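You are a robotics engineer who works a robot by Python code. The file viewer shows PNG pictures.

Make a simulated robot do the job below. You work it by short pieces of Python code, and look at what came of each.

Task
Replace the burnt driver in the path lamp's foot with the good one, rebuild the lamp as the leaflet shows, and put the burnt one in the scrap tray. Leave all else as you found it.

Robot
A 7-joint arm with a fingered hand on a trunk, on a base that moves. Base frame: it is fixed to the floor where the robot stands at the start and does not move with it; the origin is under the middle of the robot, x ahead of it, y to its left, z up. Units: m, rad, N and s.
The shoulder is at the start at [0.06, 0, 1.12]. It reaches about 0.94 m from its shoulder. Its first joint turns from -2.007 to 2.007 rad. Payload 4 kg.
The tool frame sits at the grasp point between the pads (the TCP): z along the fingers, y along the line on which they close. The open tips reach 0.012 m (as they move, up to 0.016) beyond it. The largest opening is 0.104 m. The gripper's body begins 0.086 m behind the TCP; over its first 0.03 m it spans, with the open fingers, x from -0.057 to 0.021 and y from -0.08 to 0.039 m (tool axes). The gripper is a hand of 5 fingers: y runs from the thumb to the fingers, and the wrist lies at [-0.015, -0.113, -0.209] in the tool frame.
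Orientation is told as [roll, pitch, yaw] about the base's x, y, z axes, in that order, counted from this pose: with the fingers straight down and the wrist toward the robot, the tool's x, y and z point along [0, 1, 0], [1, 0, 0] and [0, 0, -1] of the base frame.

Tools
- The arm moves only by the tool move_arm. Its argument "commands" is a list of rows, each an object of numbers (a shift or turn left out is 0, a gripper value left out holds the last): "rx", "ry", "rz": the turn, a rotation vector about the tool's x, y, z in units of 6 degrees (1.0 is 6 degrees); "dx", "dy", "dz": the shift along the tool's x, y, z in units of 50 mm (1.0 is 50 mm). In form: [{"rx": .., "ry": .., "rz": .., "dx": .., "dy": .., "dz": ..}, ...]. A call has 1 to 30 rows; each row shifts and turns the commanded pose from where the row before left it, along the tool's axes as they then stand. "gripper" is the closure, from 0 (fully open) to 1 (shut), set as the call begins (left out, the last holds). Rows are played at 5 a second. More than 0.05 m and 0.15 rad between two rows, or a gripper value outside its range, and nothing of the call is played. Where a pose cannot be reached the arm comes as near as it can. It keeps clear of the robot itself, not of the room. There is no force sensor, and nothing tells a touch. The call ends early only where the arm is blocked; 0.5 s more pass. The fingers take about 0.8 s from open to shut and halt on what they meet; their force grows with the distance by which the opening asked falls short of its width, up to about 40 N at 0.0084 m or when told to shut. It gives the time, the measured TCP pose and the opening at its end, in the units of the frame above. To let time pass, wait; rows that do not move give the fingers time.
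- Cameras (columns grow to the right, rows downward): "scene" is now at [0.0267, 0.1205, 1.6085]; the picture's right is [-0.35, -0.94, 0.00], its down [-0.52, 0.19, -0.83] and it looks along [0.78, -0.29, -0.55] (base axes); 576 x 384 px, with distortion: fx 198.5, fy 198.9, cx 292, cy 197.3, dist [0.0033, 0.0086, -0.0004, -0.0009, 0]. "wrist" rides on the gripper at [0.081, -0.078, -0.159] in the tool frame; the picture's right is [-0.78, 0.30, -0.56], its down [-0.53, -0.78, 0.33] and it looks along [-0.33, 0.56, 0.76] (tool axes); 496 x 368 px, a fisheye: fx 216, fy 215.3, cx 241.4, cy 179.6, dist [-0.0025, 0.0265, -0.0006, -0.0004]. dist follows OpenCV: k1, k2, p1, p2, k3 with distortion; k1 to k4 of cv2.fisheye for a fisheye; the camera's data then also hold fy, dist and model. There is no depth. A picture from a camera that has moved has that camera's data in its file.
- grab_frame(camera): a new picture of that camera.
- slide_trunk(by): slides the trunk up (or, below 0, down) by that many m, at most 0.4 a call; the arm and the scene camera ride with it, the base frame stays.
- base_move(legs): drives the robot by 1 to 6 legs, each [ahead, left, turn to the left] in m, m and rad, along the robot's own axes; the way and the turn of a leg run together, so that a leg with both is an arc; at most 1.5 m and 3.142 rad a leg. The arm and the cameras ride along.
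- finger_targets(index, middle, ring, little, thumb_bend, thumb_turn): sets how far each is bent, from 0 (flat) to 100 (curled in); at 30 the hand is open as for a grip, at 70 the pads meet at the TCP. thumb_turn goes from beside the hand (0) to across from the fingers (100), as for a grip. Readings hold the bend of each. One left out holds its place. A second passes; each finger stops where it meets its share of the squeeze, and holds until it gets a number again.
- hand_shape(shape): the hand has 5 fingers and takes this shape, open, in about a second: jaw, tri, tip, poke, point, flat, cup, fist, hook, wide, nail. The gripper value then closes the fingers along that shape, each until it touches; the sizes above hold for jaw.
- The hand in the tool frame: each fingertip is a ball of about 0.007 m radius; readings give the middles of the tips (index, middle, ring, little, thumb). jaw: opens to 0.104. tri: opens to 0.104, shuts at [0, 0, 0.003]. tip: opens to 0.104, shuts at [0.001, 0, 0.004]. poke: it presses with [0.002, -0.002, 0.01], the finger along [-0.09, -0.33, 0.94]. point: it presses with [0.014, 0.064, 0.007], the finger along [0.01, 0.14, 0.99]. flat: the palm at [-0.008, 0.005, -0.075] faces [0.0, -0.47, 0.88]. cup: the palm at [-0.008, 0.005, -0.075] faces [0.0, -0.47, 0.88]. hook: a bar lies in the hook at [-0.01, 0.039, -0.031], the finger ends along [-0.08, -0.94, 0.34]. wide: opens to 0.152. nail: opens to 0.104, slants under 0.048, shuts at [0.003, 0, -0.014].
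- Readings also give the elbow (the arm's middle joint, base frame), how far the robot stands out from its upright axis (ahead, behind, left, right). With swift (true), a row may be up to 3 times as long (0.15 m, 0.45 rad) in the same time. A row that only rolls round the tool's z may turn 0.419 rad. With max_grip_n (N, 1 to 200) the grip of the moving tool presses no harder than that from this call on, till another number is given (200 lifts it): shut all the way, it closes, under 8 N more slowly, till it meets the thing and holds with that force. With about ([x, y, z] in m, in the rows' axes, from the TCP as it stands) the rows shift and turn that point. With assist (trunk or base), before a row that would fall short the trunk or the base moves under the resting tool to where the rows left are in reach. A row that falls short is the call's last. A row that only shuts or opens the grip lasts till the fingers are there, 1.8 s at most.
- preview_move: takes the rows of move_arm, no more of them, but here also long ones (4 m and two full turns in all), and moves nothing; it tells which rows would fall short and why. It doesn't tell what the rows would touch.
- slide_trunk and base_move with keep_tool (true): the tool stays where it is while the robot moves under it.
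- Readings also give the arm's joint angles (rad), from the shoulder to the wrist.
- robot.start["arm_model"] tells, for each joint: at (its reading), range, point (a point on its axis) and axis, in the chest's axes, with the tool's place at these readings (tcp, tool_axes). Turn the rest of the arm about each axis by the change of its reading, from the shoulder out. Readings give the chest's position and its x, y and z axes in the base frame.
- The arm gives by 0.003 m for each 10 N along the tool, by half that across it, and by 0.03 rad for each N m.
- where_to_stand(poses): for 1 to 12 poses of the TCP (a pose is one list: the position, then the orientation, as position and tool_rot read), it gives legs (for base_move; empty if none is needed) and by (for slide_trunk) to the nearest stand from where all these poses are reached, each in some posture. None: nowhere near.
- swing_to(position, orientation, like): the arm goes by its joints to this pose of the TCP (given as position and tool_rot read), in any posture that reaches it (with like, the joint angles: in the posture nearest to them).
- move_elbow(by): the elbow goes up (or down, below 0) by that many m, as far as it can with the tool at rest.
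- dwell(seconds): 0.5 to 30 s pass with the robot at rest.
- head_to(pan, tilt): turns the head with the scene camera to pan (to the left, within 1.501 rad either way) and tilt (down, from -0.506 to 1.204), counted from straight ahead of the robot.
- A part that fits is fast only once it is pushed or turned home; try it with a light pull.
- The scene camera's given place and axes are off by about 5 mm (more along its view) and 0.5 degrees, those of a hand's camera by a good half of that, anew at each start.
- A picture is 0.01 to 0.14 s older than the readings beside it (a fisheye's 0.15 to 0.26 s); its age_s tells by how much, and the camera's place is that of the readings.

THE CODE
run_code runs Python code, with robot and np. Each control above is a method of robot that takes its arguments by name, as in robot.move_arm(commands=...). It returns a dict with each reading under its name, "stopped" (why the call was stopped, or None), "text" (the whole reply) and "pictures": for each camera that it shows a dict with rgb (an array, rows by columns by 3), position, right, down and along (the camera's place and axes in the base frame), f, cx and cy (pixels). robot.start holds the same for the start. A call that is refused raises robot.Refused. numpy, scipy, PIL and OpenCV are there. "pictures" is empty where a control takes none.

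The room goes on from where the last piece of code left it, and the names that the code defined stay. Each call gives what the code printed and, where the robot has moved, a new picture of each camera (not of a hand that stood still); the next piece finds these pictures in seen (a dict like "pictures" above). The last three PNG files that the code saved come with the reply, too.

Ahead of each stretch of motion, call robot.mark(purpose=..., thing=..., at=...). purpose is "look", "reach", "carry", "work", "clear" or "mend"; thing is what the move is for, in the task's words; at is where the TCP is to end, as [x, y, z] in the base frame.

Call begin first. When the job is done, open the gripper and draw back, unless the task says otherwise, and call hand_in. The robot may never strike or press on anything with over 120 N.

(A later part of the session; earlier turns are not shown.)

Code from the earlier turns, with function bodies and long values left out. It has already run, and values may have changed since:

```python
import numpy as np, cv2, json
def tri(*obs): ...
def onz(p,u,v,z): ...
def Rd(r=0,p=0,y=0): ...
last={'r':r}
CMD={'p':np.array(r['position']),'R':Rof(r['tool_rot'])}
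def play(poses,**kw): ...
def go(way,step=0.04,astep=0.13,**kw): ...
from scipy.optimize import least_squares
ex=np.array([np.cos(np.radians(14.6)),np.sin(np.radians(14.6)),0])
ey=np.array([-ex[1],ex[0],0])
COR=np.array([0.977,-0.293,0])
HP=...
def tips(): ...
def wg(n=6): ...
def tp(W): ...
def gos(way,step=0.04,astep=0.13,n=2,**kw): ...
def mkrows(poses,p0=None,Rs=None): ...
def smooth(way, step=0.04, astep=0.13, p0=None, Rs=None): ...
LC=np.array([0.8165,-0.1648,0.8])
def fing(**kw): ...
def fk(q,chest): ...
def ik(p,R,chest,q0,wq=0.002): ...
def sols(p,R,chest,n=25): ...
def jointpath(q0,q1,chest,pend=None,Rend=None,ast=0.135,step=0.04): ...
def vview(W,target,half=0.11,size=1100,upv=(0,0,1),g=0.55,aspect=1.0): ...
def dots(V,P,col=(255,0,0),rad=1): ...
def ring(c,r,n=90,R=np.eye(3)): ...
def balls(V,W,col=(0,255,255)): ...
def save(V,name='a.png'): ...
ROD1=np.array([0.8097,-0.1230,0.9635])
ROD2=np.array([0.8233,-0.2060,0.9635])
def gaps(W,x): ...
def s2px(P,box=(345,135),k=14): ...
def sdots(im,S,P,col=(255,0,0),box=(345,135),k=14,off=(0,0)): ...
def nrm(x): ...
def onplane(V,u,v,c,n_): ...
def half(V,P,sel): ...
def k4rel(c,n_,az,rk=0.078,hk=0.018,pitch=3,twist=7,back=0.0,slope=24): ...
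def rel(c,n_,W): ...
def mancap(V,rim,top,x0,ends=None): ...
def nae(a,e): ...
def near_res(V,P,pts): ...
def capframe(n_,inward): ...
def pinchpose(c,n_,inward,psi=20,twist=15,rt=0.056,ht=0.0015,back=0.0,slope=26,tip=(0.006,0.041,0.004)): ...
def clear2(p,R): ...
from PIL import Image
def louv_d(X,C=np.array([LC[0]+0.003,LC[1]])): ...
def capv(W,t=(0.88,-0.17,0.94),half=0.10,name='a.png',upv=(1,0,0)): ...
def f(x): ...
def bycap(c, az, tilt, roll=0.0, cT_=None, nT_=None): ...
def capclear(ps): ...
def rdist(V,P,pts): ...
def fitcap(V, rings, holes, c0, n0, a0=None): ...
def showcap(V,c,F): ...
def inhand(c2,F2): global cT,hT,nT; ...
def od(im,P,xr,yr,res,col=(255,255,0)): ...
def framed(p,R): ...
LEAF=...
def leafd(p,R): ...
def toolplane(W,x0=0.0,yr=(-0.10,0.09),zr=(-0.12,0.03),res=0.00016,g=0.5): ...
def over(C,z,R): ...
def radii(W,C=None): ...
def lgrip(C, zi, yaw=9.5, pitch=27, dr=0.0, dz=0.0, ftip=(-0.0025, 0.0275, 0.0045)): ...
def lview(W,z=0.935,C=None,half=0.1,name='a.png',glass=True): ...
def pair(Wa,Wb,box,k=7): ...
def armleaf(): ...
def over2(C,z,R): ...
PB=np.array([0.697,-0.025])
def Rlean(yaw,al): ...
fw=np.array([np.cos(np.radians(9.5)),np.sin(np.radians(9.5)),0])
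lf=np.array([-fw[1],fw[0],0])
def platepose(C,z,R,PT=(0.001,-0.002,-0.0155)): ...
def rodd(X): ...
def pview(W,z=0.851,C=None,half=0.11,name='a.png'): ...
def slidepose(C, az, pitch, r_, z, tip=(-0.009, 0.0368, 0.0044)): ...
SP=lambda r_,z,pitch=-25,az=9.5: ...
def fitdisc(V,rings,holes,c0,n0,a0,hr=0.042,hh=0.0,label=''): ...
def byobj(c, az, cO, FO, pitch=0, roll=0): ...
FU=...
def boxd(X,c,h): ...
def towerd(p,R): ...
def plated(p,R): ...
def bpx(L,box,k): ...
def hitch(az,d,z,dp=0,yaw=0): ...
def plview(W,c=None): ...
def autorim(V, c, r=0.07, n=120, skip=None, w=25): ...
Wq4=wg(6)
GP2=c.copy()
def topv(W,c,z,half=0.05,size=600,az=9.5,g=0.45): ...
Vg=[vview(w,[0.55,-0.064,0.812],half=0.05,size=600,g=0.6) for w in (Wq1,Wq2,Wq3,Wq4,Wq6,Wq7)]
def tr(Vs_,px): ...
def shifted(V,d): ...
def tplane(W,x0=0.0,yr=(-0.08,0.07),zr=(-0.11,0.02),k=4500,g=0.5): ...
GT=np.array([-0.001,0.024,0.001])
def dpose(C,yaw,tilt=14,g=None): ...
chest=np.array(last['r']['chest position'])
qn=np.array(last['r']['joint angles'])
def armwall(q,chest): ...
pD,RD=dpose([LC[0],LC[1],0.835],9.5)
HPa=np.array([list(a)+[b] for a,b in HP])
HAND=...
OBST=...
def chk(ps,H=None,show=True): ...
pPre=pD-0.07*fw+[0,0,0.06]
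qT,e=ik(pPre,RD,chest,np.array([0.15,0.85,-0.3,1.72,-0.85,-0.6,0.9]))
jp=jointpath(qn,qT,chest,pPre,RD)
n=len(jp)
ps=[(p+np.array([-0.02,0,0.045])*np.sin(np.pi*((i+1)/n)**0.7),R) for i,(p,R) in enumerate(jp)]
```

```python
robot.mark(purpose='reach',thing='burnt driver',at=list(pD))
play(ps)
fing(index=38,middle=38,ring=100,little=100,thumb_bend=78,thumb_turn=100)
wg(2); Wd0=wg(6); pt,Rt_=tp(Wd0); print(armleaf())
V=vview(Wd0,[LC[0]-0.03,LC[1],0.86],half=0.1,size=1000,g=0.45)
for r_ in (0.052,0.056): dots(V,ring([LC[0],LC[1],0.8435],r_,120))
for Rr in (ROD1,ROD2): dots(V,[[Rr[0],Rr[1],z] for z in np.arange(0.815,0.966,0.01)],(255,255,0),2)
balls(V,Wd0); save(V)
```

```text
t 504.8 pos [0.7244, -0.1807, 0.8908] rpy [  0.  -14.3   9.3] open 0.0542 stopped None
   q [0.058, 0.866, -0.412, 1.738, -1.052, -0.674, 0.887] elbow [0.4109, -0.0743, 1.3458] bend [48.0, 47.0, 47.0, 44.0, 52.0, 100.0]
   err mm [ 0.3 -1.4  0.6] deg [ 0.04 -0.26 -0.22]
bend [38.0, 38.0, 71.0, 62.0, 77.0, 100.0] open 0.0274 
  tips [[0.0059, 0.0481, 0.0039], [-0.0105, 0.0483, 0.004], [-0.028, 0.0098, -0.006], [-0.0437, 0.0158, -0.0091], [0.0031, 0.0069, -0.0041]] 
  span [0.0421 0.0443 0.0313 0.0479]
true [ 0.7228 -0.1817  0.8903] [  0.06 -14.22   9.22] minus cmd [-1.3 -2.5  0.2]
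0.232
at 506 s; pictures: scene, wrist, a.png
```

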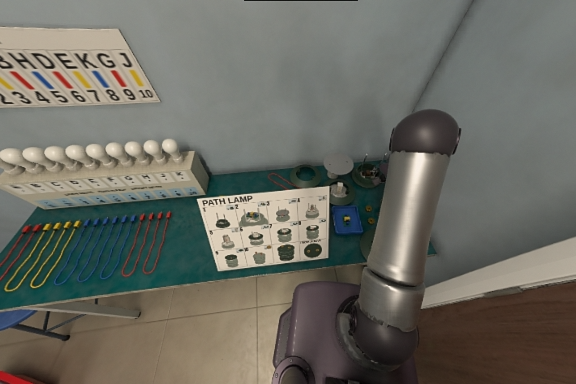

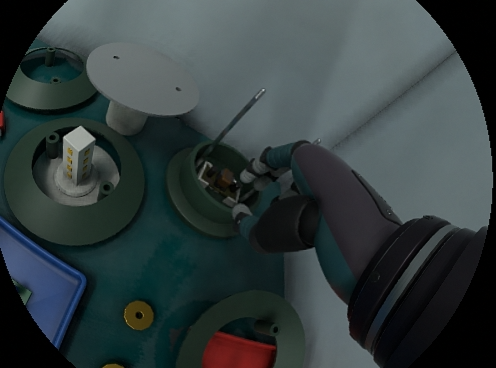

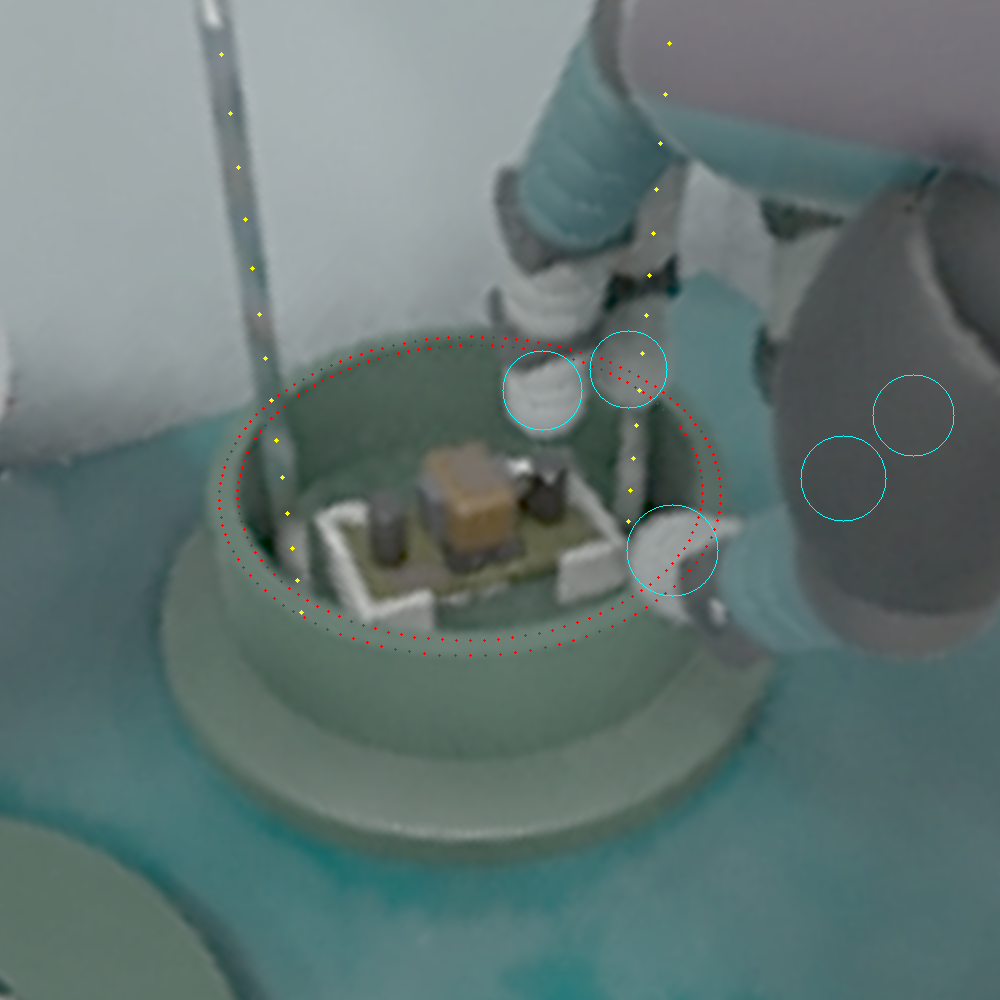

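```python
P=np.array([(236,470),(258,415),(310,372),(380,345),(460,337),(690,460),(697,510),(590,610),(520,630),(450,634),(370,620),(300,588),(250,535)],float)
so=least_squares(lambda d: np.r_[rdist(shifted(V,d),ring([LC[0],LC[1],0.8435],0.052,360),P),d*300],[0,0,0.],x_scale=0.001); U=shifted(V,so.x); print(so.x.round(4),np.abs(so.fun).mean())
for z in (0.835,0.838,0.841): x=onz(U,468,466,z)-LC; print(' top',z,(x@fw).round(4),(x@lf).round(4))
for z in (0.821,0.824,0.827):
    X=np.array([onz(U,u,v,z)-LC for u,v in [(316,516),(368,614),(627,545)]]); print(' cradle',z,(X@fw).round(4),(X@lf).round(4))
r=robot.grab_frame(camera='wrist'); print(r.get('bend'),r.get('fingertips'))
```

```text
[-0.0002 -0.0008 -0.0024] 2.3305278057059344
 top 0.835 0.0091 -0.0038
 top 0.838 0.0056 -0.0025
 top 0.841 0.002 -0.0012
 cradle 0.821 [ 0.0215 -0.0148 -0.0164] [ 0.0309  0.0296 -0.0337]
 cradle 0.824 [ 0.0181 -0.0178 -0.0192] [ 0.0317  0.0302 -0.032 ]
 cradle 0.827 [ 0.0145 -0.0207 -0.0222] [ 0.0323  0.031  -0.0303]
None None
at 506 s; pictures: none, as the robot has not moved
```

```python
robot.mark(purpose='reach',thing='burnt driver',at=list(pD))
bD=np.array([0.001,0.002,0])
pD,RD=dpose(np.array([LC[0],LC[1],0.837])+bD,9.5)
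r=go([(pD-0.03*fw+[0,0,0.032],RD,0.015)])
tips()
if min(r['bend'][2:4])<92: fing(ring=100,little=100)
wg(2); Wd1=wg(6); pt,Rt_=tp(Wd1)
def dview(W,half=0.08):
    V=vview(W,[LC[0]-0.01,LC[1],0.85],half=half,size=1000,g=0.45)
    for r_ in (0.052,0.056): dots(V,ring([LC[0],LC[1],0.846],r_,120))
    for Rr in (ROD1,ROD2): dots(V,[[Rr[0],Rr[1],z] for z in np.arange(0.815,0.966,0.01)],(255,255,0),2)
    balls(V,W); save(V); return V
V=dview(Wd1)
```

```text
t 507.6 pos [0.7648, -0.1726, 0.8651] rpy [  0.  -14.2   9.3] open 0.027 stopped None
   q [0.056, 0.977, -0.375, 1.59, -1.037, -0.621, 0.927] elbow [0.4368, -0.0753, 1.3159] bend [38.0, 38.0, 82.0, 77.0, 79.0, 100.0]
   err mm [ 0.3 -2.   0.9] deg [ 0.02 -0.15 -0.22]
tips [[0.0063, 0.0488, 0.0044], [-0.0105, 0.0483, 0.004], [-0.0225, -0.0142, -0.0258], [-0.0352, -0.0102, -0.0173], [0.0031, 0.0069, -0.0041]] open 0.027
bend [38.0, 38.0, 91.0, 81.0, 78.0, 100.0] open 0.0272 
  tips [[0.0063, 0.0488, 0.0044], [-0.0105, 0.0483, 0.004], [-0.0233, -0.0225, -0.0462], [-0.0334, -0.0139, -0.025], [0.0031, 0.0069, -0.0041]] 
  span [0.0429 0.0443 0.0577 0.0469]
true [ 0.7645 -0.1719  0.8646] [  0.02 -14.25   9.27] minus cmd [-0.  -1.2  0.5]
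at 509 s; pictures: scene, wrist, a.png
```

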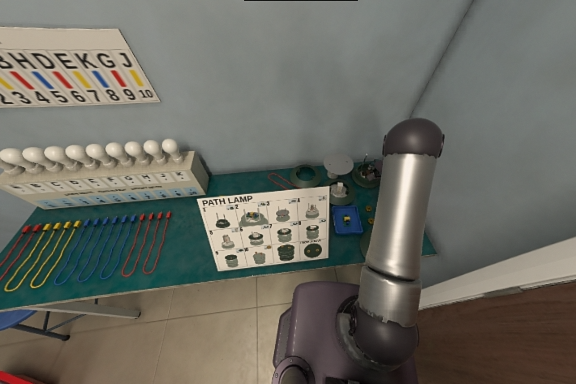

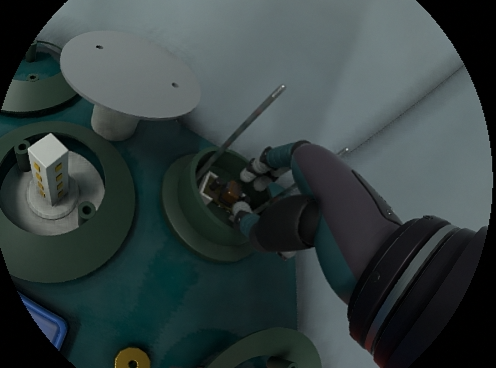

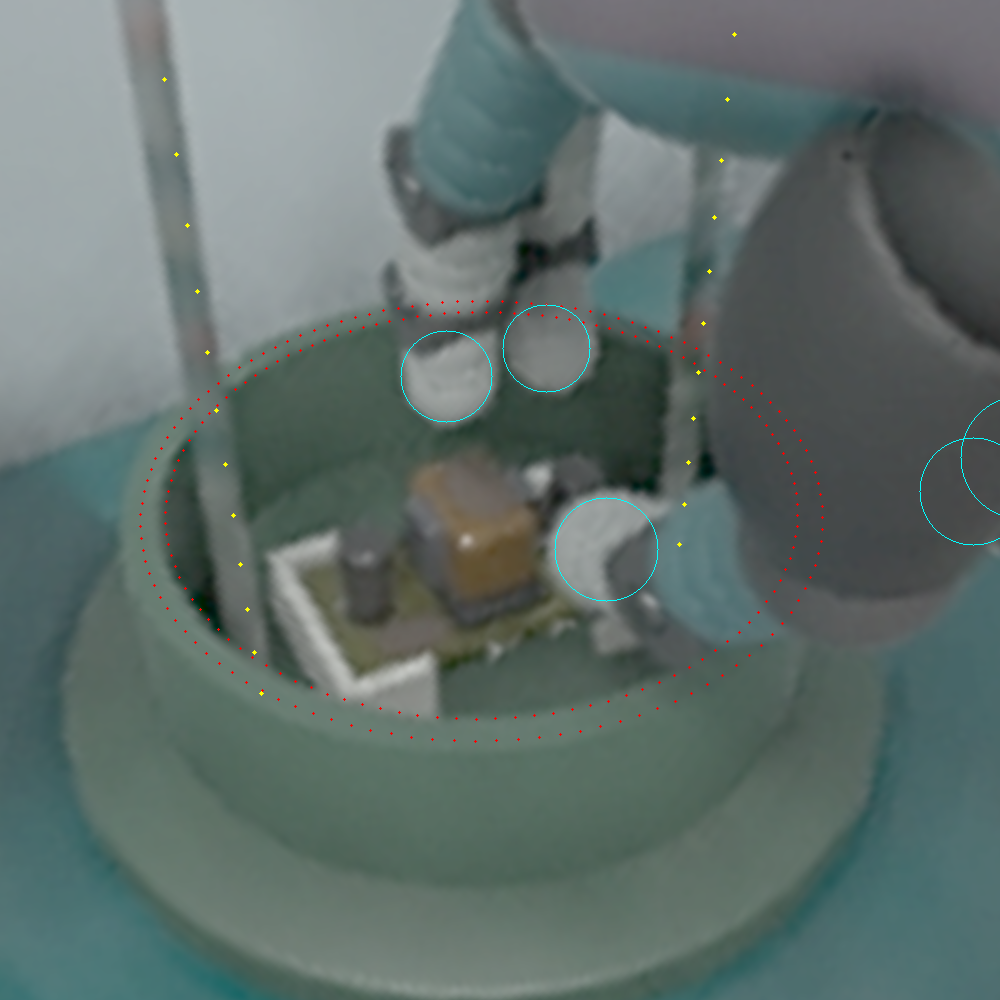

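```python
P=np.array([(160,520),(185,445),(250,375),(330,335),(400,317),(640,343),(600,700),(520,720),(430,718),(330,696),(240,650),(180,590)],float)
so=least_squares(lambda d: np.r_[rdist(shifted(V,d),ring([LC[0],LC[1],0.846],0.052,360),P),d*300],[0,0,0.],x_scale=0.001); U=shifted(V,so.x); print(so.x.round(4),np.abs(so.fun).mean())
for z in (0.841,0.844): print(' top',z,onz(V,476,490,z))
print(tri((V,476,490),(vview(Wd0,[LC[0]-0.03,LC[1],0.86],half=0.1,size=1000),468,466)))
fing(index=38,middle=38,little=100)
```

```text
[-0.0004 -0.0007  0.0003] 1.3511274719912807
 top 0.841 [ 0.8204 -0.1649  0.841 ]
 top 0.844 [ 0.817  -0.1639  0.844 ]
(array([ 0.8195, -0.1648,  0.8424]), [0.0005, 0.0005])
bend [38.0, 38.0, 96.0, 84.0, 78.0, 100.0] open 0.0272 
  tips [[0.0063, 0.0488, 0.0044], [-0.0105, 0.0483, 0.004], [-0.0242, -0.0186, -0.0566], [-0.0322, -0.018, -0.0319], [0.0031, 0.0069, -0.0041]] 
  span [0.0429 0.0443 0.0644 0.0514]
at 510 s; pictures: scene, wrist
```

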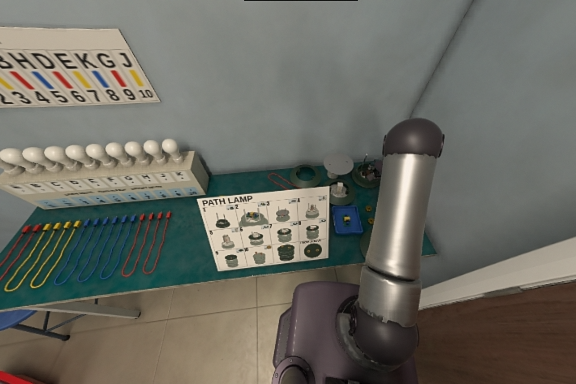

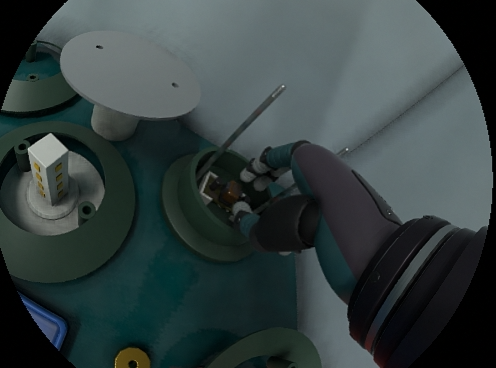

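```python
GT=np.array([-0.001,0.025,0.0])
pD,RD=dpose([0.8175,-0.163,0.8368],9.5)
r=gos([(pD-0.012*fw+[0,0,0.027],RD,0.015),(pD-0.003*fw+[0,0,0.019],RD,0.01),(pD-0.0025*fw+[0,0,0.001],RD,0.007)],n=1)
tips(); wg(2); Wd2=wg(6); pt,Rt_=tp(Wd2); V=dview(Wd2,0.06)
X=pt+np.array(last['r']['fingertips'])@Rt_.T; print(X.round(4)); print(((X-[0.8175,-0.1642,0])@fw).round(4),((X-[0.8175,-0.1642,0])@lf).round(4))
```

```text
t 512.7 pos [0.7913, -0.1685, 0.8327] rpy [  0.  -14.3   9.3] open 0.0272 stopped None
   q [0.063, 1.087, -0.351, 1.468, -1.007, -0.595, 0.93] elbow [0.457, -0.0811, 1.281] bend [38.0, 38.0, 100.0, 88.0, 78.0, 100.0]
   err mm [ 0.4 -2.1  0.9] deg [ 0.04 -0.26 -0.22]
tips [[0.0063, 0.0488, 0.0044], [-0.0105, 0.0483, 0.004], [-0.0247, -0.0086, -0.0631], [-0.0323, -0.0201, -0.0432], [0.0031, 0.0069, -0.0041]] open 0.0272
true [ 0.7901 -0.1688  0.8318] [  0.04 -14.07   9.26] minus cmd [-0.8 -2.4  0. ]
[[ 0.8369 -0.1548  0.8394]
 [ 0.839  -0.1715  0.8396]
 [ 0.7707 -0.197   0.8909]
 [ 0.7657 -0.2056  0.8688]
 [ 0.7952 -0.1648  0.8374]]
[ 0.0206  0.02   -0.0516 -0.0579 -0.0221] [ 0.0061 -0.0107 -0.0247 -0.0322  0.003 ]
at 513 s; pictures: scene, wrist, a.png
```

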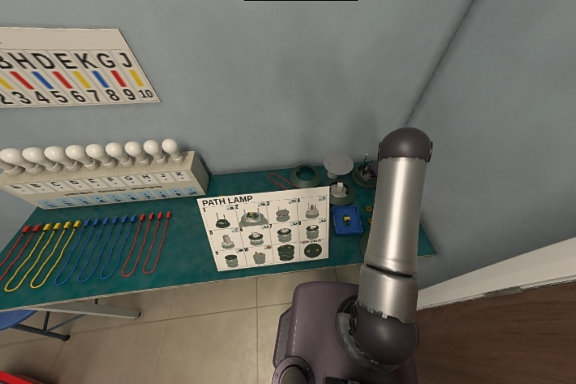

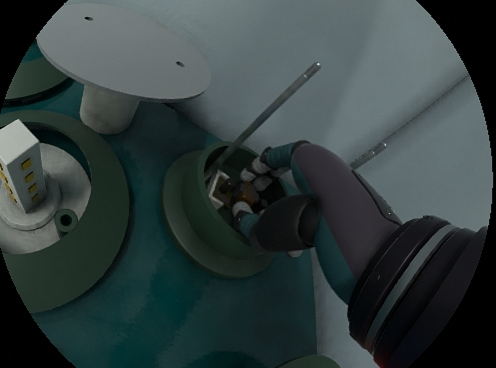

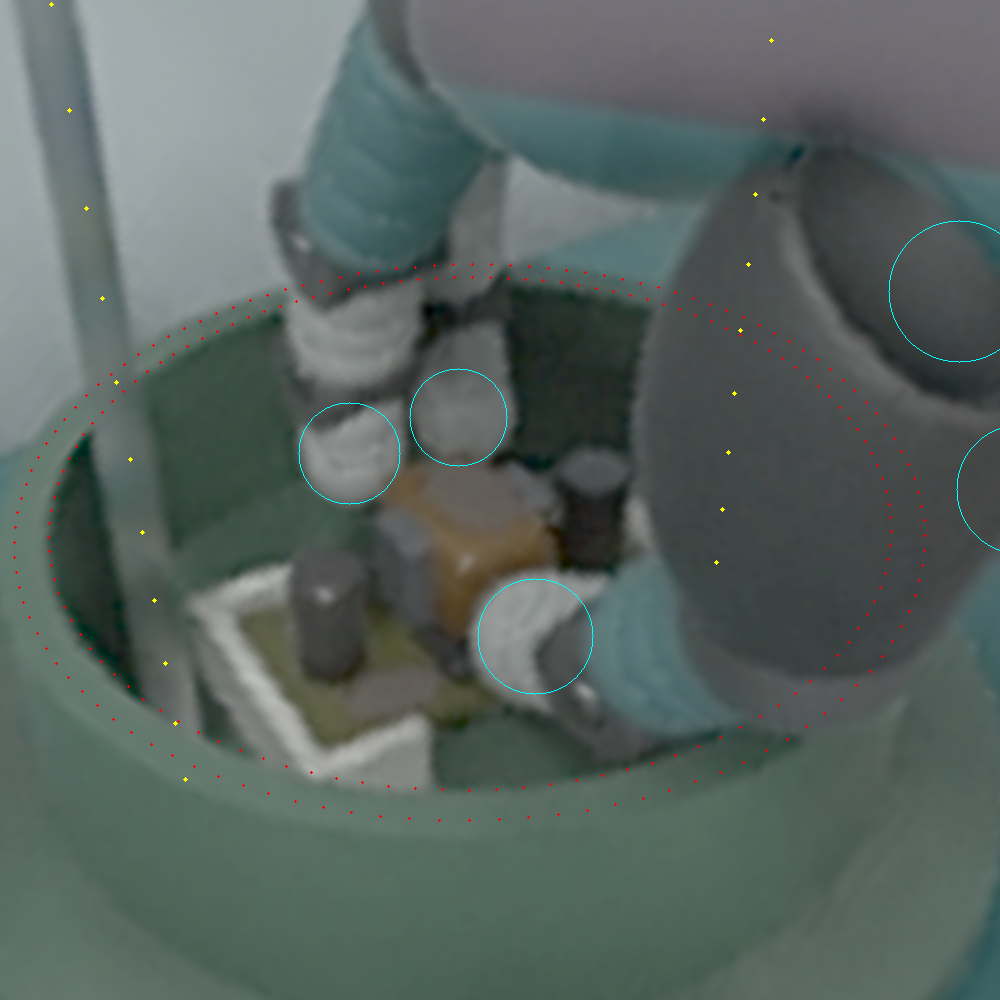

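```python
print(onz(V,470,505,0.843),onz(V,470,505,0.841))
r=gos([(pD+0.0005*fw+[0,0.0005,-0.0015],RD,0.005)],n=0,max_grip_n=16)
fing(index=52,middle=52,thumb_bend=80)
wg(2); Wd3=wg(6); pt,Rt_=tp(Wd3); V=dview(Wd3,0.06)
X=pt+np.array(last['r']['fingertips'])@Rt_.T; print(X.round(4)); print(((X-[0.8175,-0.1642,0])@fw).round(4),((X-[0.8175,-0.1642,0])@lf).round(4))
```

```text
[ 0.8155 -0.1643  0.843 ] [ 0.8179 -0.1652  0.841 ]
t 513.6 pos [0.7936, -0.1675, 0.8311] rpy [  0.  -14.3   9.3] open 0.0272 stopped None
   q [0.061, 1.094, -0.347, 1.457, -1.007, -0.588, 0.934] elbow [0.4573, -0.077, 1.2776] bend [38.0, 38.0, 100.0, 91.0, 78.0, 100.0]
   err mm [-0.3 -2.1  1.8] deg [ 0.04 -0.26 -0.22]
bend [44.0, 48.0, 100.0, 94.0, 79.0, 100.0] open 0.0185 
  tips [[0.007, 0.0395, 0.0052], [-0.0119, 0.0347, 0.0044], [-0.0247, -0.0086, -0.0631], [-0.0327, -0.0166, -0.0572], [0.0037, 0.0076, -0.004]] 
  span [0.0334 0.0324 0.0675 0.0689]
true [ 0.7936 -0.1674  0.8304] [ 1.000e-02 -1.435e+01  9.140e+00] minus cmd [-0.3 -1.9  1.1]
[[ 0.8316 -0.1542  0.8351]
 [ 0.8298 -0.1736  0.8347]
 [ 0.7739 -0.1956  0.8894]
 [ 0.7689 -0.2045  0.8817]
 [ 0.7993 -0.1627  0.8361]]
[ 0.0155  0.0106 -0.0482 -0.0545 -0.0177] [ 0.0076 -0.0113 -0.0237 -0.0317  0.0045]
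at 515 s; pictures: scene, wrist, a.png
```

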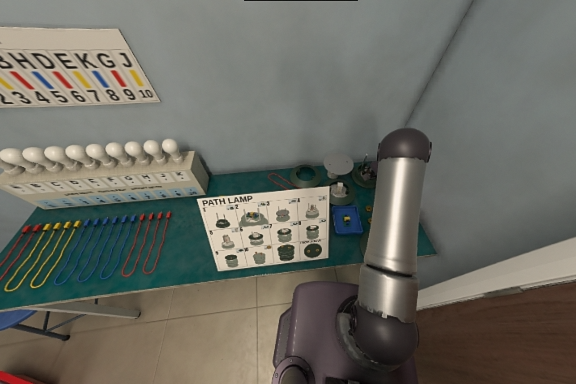

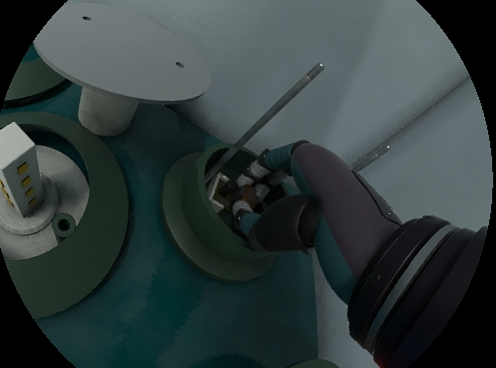

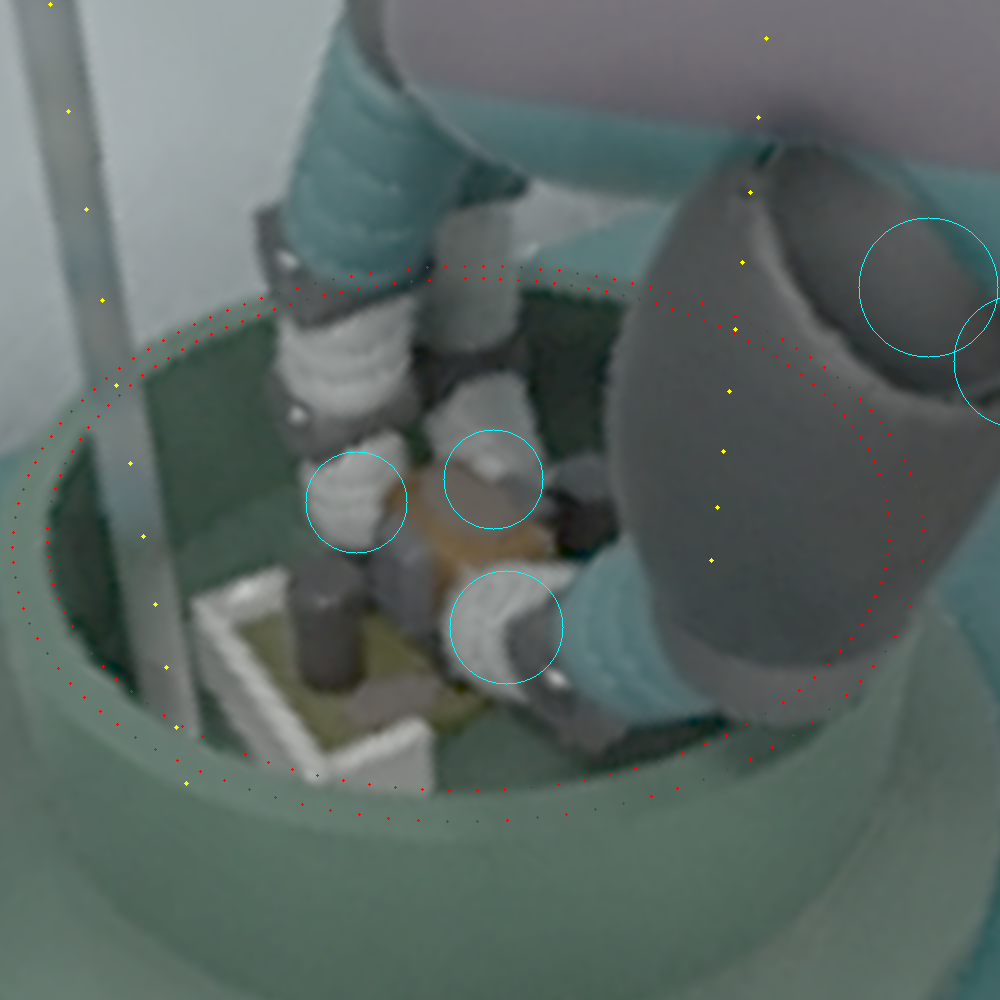

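```python
PD_GRIP=(CMD['p'].copy(),CMD['R'].copy())
robot.mark(purpose='carry',thing='burnt driver',at=list(CMD['p']+[0,0,0.035]))
r=gos([(CMD['p']+[0,0,0.012],RD,0.004)],n=0); tips()
wg(2); Wd4=wg(6); pt,Rt_=tp(Wd4); V=dview(Wd4,0.06)
```

```text
t 515.8 pos [0.7932, -0.1671, 0.8422] rpy [  0.  -14.1   9.3] open 0.0181 stopped None
   q [0.063, 1.068, -0.347, 1.466, -1.037, -0.581, 0.958] elbow [0.4516, -0.0775, 1.2875] bend [44.0, 51.0, 100.0, 94.0, 79.0, 100.0]
   err mm [-0.7 -1.7  0.9] deg [ 0.02 -0.09 -0.16]
tips [[0.007, 0.0395, 0.0052], [-0.0117, 0.0316, 0.0034], [-0.0247, -0.0086, -0.0631], [-0.0339, -0.017, -0.0584], [0.0028, 0.0086, -0.0034]] open 0.0181
true [ 0.7925 -0.167   0.8398] [  0.09 -14.08   9.24] minus cmd [-1.4 -1.6 -1.4]
at 516 s; pictures: scene, wrist, a.png
```

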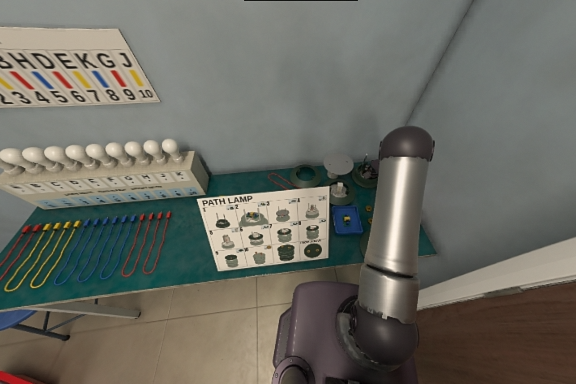

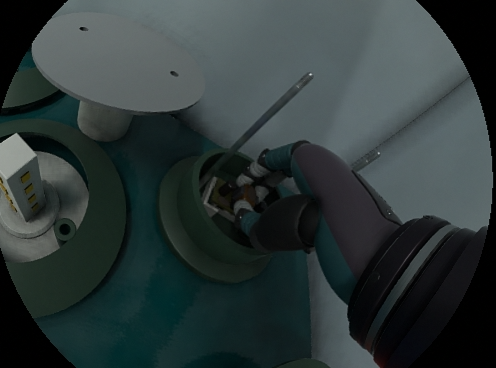

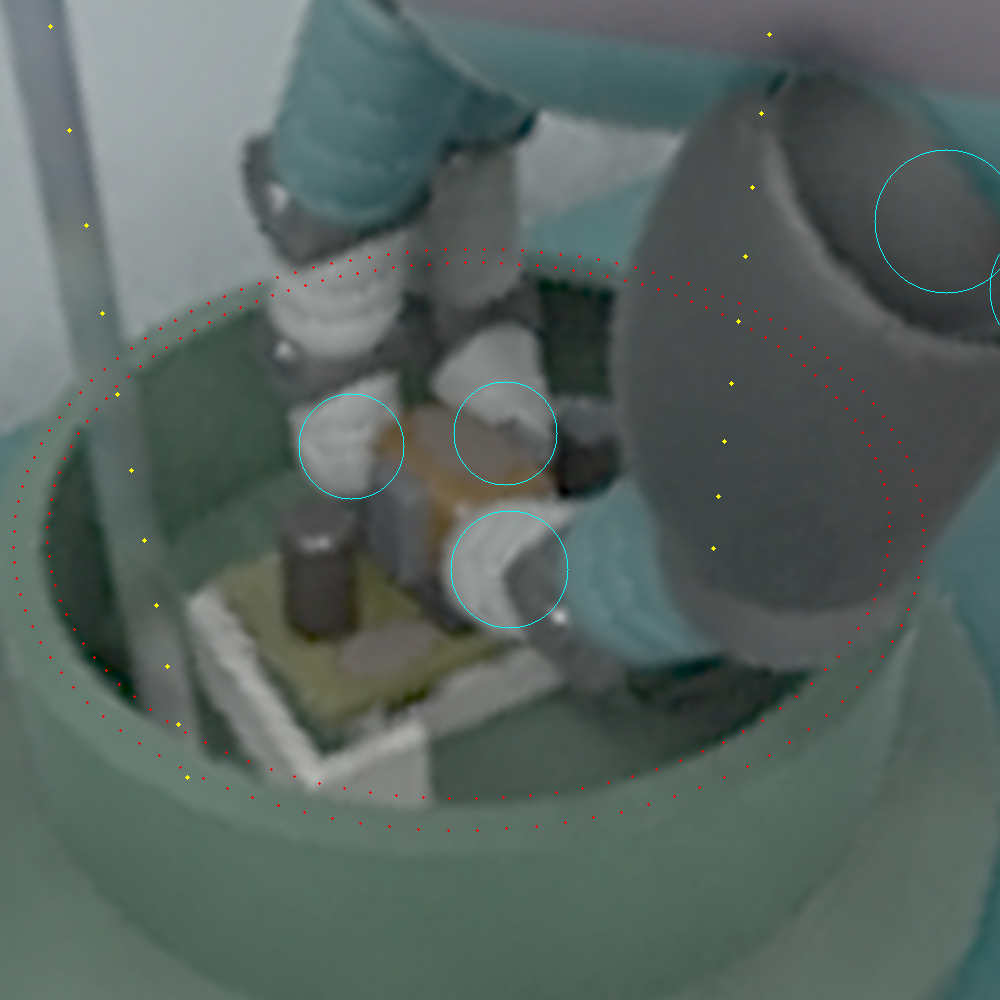

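```python
BD=np.array([0.680,-0.174,0.8353-0.0205])
pB_,RB_=dpose(BD,9.5)
p0=CMD['p'].copy()
way=[(p0+[0,0,0.022]-0.003*fw,RD,0.012),(p0+[0,0,0.032]-0.035*fw,RD,0.025),(pB_+[0,0,0.045]+0.02*fw,RD,0.03),(pB_+[0,0,0.012],RD,0.02),(pB_,RD,0.005)]
ps=smooth(way); chk(ps,HAND[HAND[:,2]<-0.08])
robot.mark(purpose='carry',thing='burnt driver',at=list(pB_))
play(ps); tips()
wg(2); Wd5=wg(6); pt,Rt_=tp(Wd5)
V=vview(Wd5,BD,half=0.06,size=1000,g=0.45); balls(V,Wd5); 
def drv(V,c,az,ztop,col=(255,0,0)):
    a=np.radians(az); f_=np.array([np.cos(a),np.sin(a),0]); l_=np.array([-np.sin(a),np.cos(a),0]); c=np.array([c[0],c[1],ztop]); t=np.linspace(-1,1,15)[:,None]
    for hw,hl,dz in ((0.015,0.028,-0.0175),(0.011,0.007,0)):
        for s in (1,-1):
            dots(V,c+[0,0,dz]+s*hw*f_+t*hl*l_,col); dots(V,c+[0,0,dz]+s*hl*l_+t*hw*f_,col)
    for s in (1,-1): dots(V,ring(c+s*0.02*l_+[0,0,-0.002],0.005,16),col)
drv(V,BD+[0,-0.001,0],9.5,0.822); save(V)
```

```text
11 {'plate': (0.078, 0), 'tower': (0.106, 0), 'rods': (-0.005, 0), 'foot': (0.086, 0), 'back': (0.124, 0), 'right': (0.111, 0), 'leaf': (0.126, 7)}
t 518.2 pos [0.6558, -0.1764, 0.8108] rpy [  0.  -14.3   9.2] open 0.0181 stopped None
   q [0.066, 1.018, -0.421, 1.901, -0.771, -0.885, 0.567] elbow [0.4456, -0.08, 1.3004] bend [44.0, 51.0, 100.0, 94.0, 79.0, 100.0]
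   err mm [-0.1  0.6  2. ] deg [ 0.05 -0.32 -0.28]
tips [[0.007, 0.0395, 0.0052], [-0.0117, 0.0316, 0.0034], [-0.0247, -0.0086, -0.0631], [-0.0339, -0.017, -0.0584], [0.0028, 0.0086, -0.0034]] open 0.0181
true [ 0.6555 -0.1755  0.8098] [  0.03 -14.3    9.29] minus cmd [-0.4  1.5  1.1]
at 518 s; pictures: scene, wrist, a.png
```

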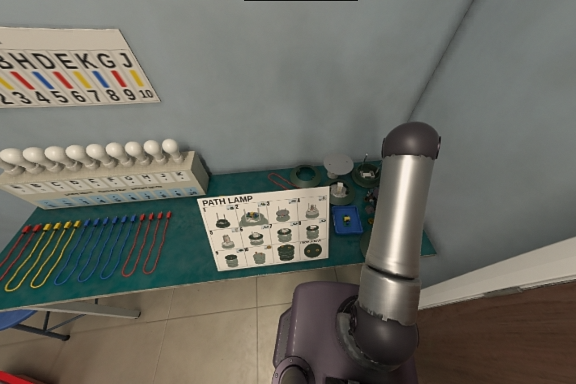

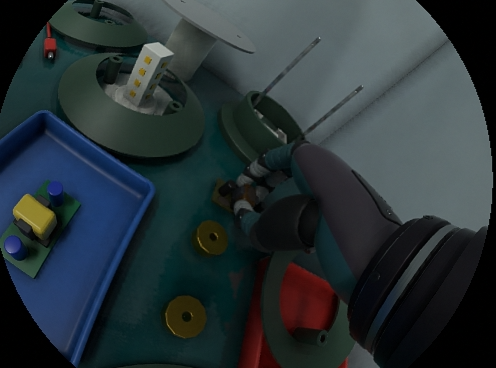

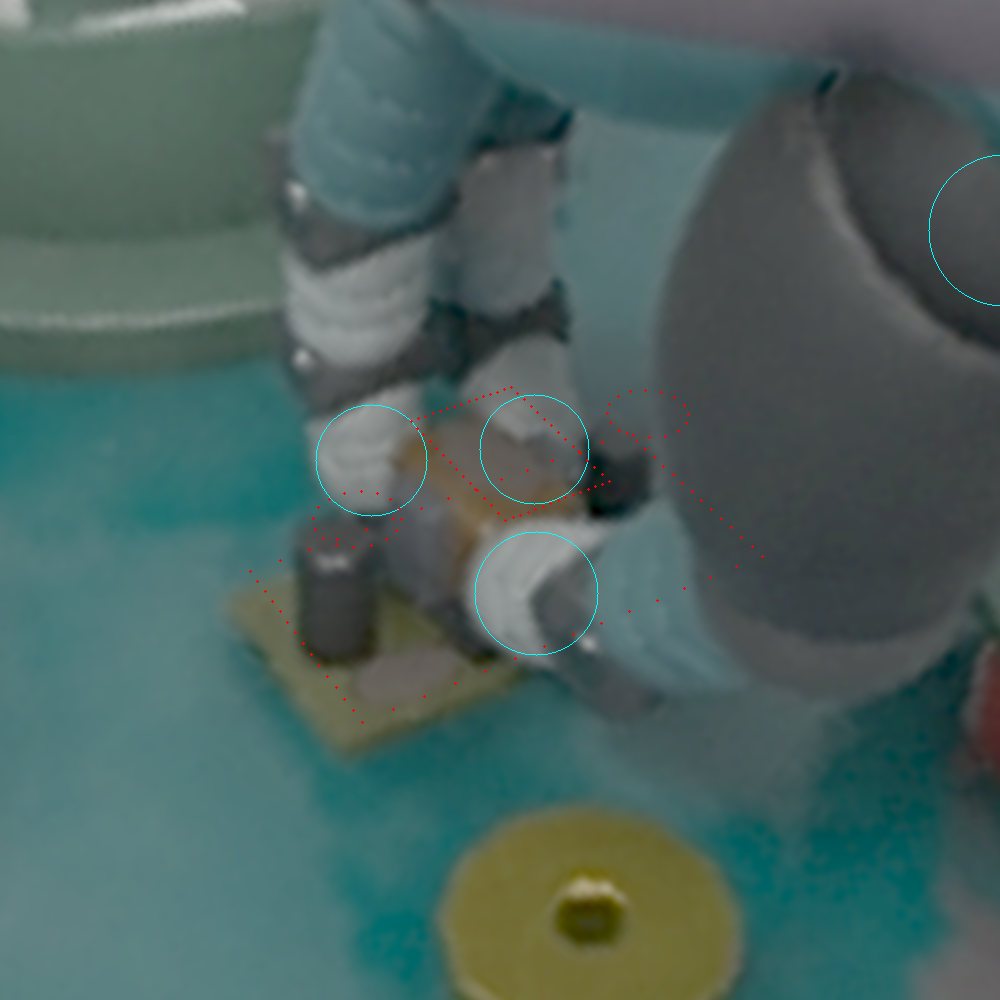

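```python
gos([(CMD['p']+[0,0,-0.002],RD,0.004)],n=0)
robot.mark(purpose='clear',thing='burnt driver',at=list(CMD['p']+[0,0,0.05]))
fing(index=36,middle=36,thumb_bend=74)
wg(2); Wd6=wg(6); pt,Rt_=tp(Wd6)
V=vview(Wd6,BD,half=0.06,size=800,g=0.45); balls(V,Wd6)
Vg6=vview(Wd6,[0.55,-0.064,0.815],half=0.05,size=800,g=0.6); drv(Vg6,[0.550,-0.064],100,0.8235); save([V,Vg6])
```

```text
t 519.0 pos [0.6575, -0.1762, 0.8111] rpy [ -0.2 -14.6   9.6] open 0.0185 stopped None
   q [0.068, 1.025, -0.419, 1.897, -0.764, -0.892, 0.559] elbow [0.4451, -0.0807, 1.3009] bend [44.0, 52.0, 100.0, 96.0, 78.0, 100.0]
   err mm [1.6 0.8 4.3] deg [-0.13 -0.58  0.01]
bend [36.0, 36.0, 100.0, 100.0, 76.0, 100.0] open 0.0343 
  tips [[0.0073, 0.0498, 0.005], [-0.0111, 0.0508, 0.0023], [-0.025, -0.0089, -0.063], [-0.0359, -0.0097, -0.0668], [0.003, 0.0009, -0.0015]] 
  span [0.0495 0.052  0.0683 0.0767]
true [ 0.6554 -0.1771  0.8072] [ -0.07 -14.13   9.23] minus cmd [-0.5 -0.1  0.5]
at 520 s; pictures: scene, wrist, a.png
```

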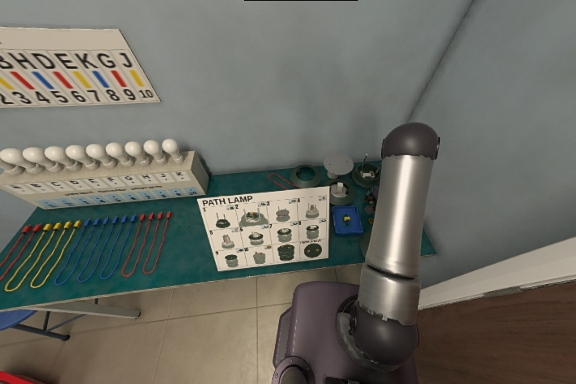

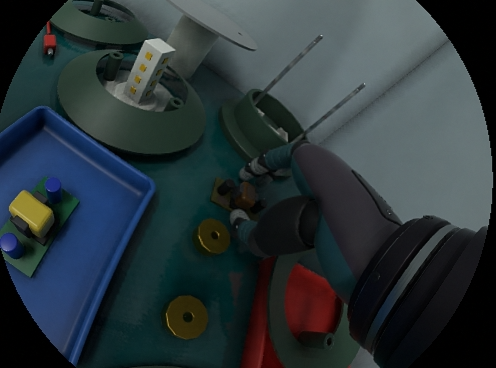

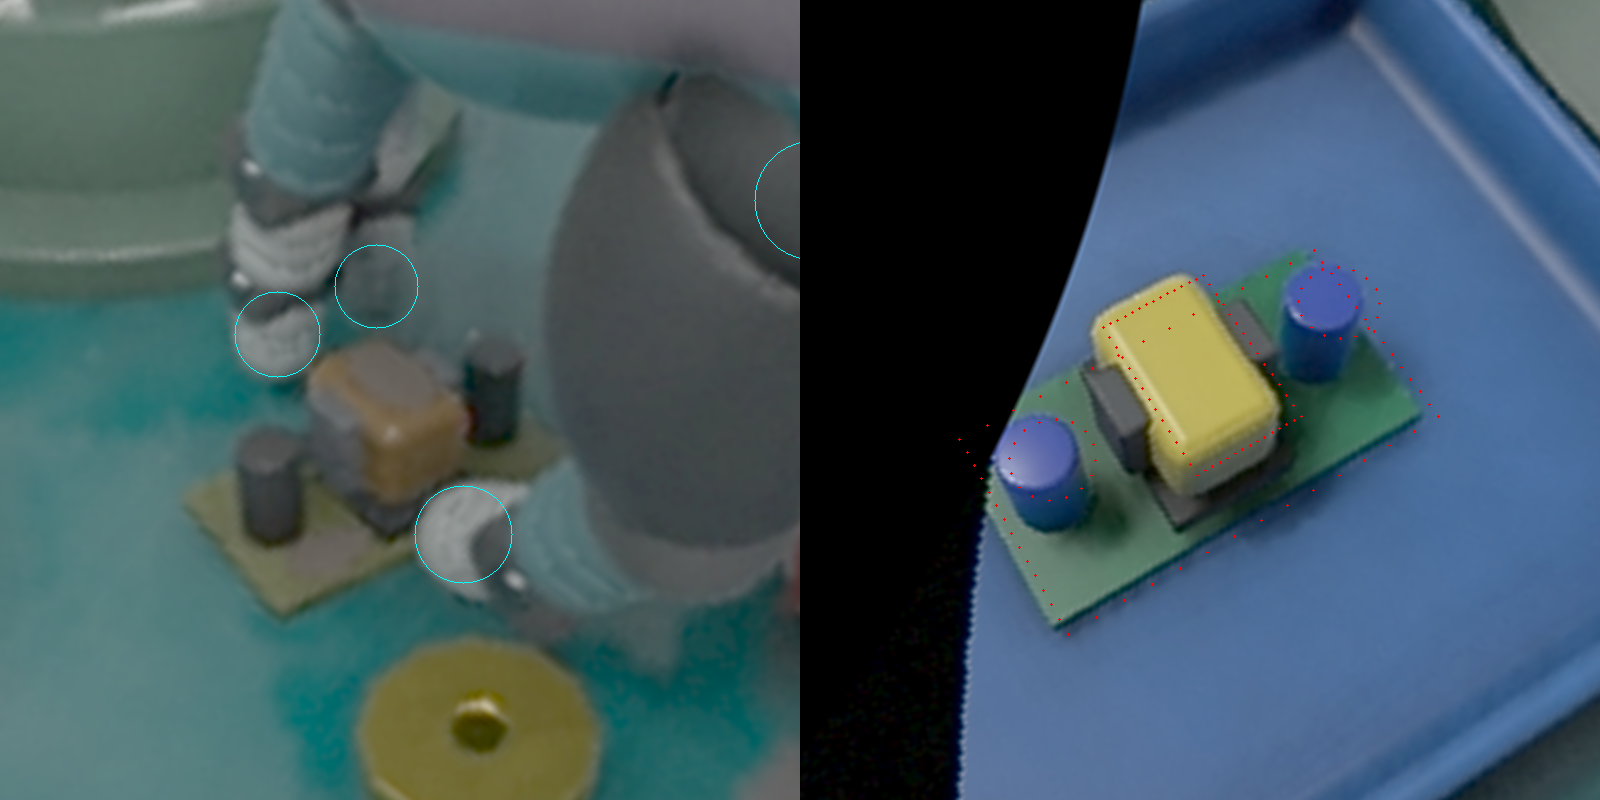

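```python
X=np.array([onz(Vg6,u,v,0.8047) for u,v in [(256,625),(621,413),(500,252),(185,490)]]); print(X, X.mean(0)); 
d=X[1]-X[0]; print(np.linalg.norm(d),np.degrees(np.arctan2(d[1],d[0]))); d=X[2]-X[1]; print(np.linalg.norm(d),np.degrees(np.arctan2(d[1],d[0])))
for z in (0.820,0.822,0.824): print(onz(Vg6,386,362,z),onz(Vg6,238,452,z-0.002),onz(Vg6,523,294,z-0.002))
print(tri((Vg6,386,362),(Vg[3],310,255),(Vg[1],307,253)))
GT2=np.array([0.0045,0.0245,0.0])
pG,RG=dpose([0.5495,-0.0628,0.8165],100,g=GT2)
qn=np.array(last['r']['joint angles']); chest=np.array(last['r']['chest position'])
p0=CMD['p'].copy()
way=[(p0+[0,0,0.022],RD,0.015),(p0+[-0.03,0.02,0.05],Rd(0,-14,30)),(pG+[0.02,-0.012,0.052],Rd(0,-14,78)),(pG+[0,0,0.03],RG,0.02)]
ps=smooth(way); chk(ps); print(min(framed(p,R) for p,R in ps),min(clear2(p,R)[1] for p,R in ps))
print(robot.preview_move(commands=mkrows(ps+[(pG,RG)]))['text'])
q,e=ik(pG,RG,chest,qn); print(q.round(2),e,armwall(q,chest),fk(q,chest)[2].round(3))
```

```text
[[ 0.524  -0.0818  0.8047]
 [ 0.5787 -0.0722  0.8047]
 [ 0.5734 -0.0432  0.8047]
 [ 0.5209 -0.0616  0.8047]] [ 0.54925 -0.0647   0.8047 ]
0.05553602434456392 9.95419218653209
0.029480332426890975 100.35699673911562
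[ 0.5494 -0.0607  0.82  ] [ 0.529  -0.0646  0.818 ] [ 0.5695 -0.0571  0.818 ]
[ 0.5491 -0.0616  0.822 ] [ 0.529  -0.0654  0.82  ] [ 0.5688 -0.0581  0.82  ]
[ 0.5488 -0.0626  0.824 ] [ 0.529  -0.0663  0.822 ] [ 0.5682 -0.059   0.822 ]
(array([ 0.549 , -0.0619,  0.8229]), [0.0002, 0.0001, 0.0003])
14 {'plate': (0.098, 8), 'tower': (0.06, 9), 'rods': (0.111, 1), 'foot': (0.057, 0), 'back': (0.234, 0), 'right': (0.094, 10), 'leaf': (0.126, 0)}
0.144 0.094
every row is in reach
fingertips at the last pose, as now bent (base frame): [[0.542, -0.039, 0.818], [0.561, -0.035, 0.82], [0.587, -0.106, 0.87], [0.598, -0.106, 0.874], [0.555, -0.086, 0.813]]
[-0.04  1.19 -0.6   1.54 -1.91 -1.57  0.26] 6.171202827055522e-06 (np.float64(0.145), np.float64(0.176)) [[ 0.15  -0.06   1.019]
 [ 0.15  -0.06   1.119]
 [ 0.247 -0.057  1.158]
 [ 0.475 -0.048  1.249]
 [ 0.515 -0.11   1.165]
 [ 0.601 -0.241  0.986]
 [ 0.591 -0.188  0.942]]
at 520 s; pictures: scene, wrist
```

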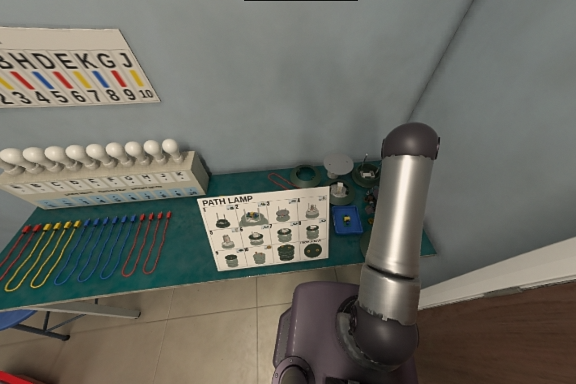

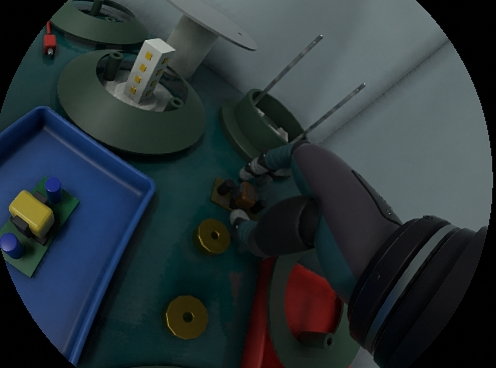

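```python
robot.mark(purpose='reach',thing='good driver',at=list(pG))
play(ps); tips()
wg(2); Wg_0=wg(6); pt,Rt_=tp(Wg_0); print(armleaf())
GD=np.array([0.5487,-0.0625])
V=vview(Wg_0,[0.549,-0.075,0.825],half=0.08,size=1000,g=0.55); balls(V,Wg_0); drv(V,GD,100,0.823); save(V)
Image.fromarray(np.hstack([topv(w,GD,0.818,half=0.08,size=700,az=10,g=0.6) for w in (Wd6,Wq4)])).save('b.png')
```

```text
t 523.9 pos [0.5588, -0.0883, 0.8421] rpy [ -0.2 -14.2  99.9] open 0.0367 stopped None
   q [0.07, 1.059, -0.452, 1.557, -2.061, -1.496, 0.339] elbow [0.4506, -0.0825, 1.29] bend [37.0, 36.0, 100.0, 100.0, 75.0, 100.0]
   err mm [ 0.7 -2.9  1.5] deg [ 0.18 -0.14 -0.12]
tips [[0.0063, 0.0511, 0.0041], [-0.0111, 0.0508, 0.0023], [-0.025, -0.0089, -0.063], [-0.036, -0.0087, -0.0669], [0.0017, 0.0, 0.0003]] open 0.0367
true [ 0.5578 -0.0887  0.8408] [ -0.14 -14.06 100.07] minus cmd [-0.3 -3.2  0.2]
0.218
at 524 s; pictures: scene, wrist, a.png, b.png
```

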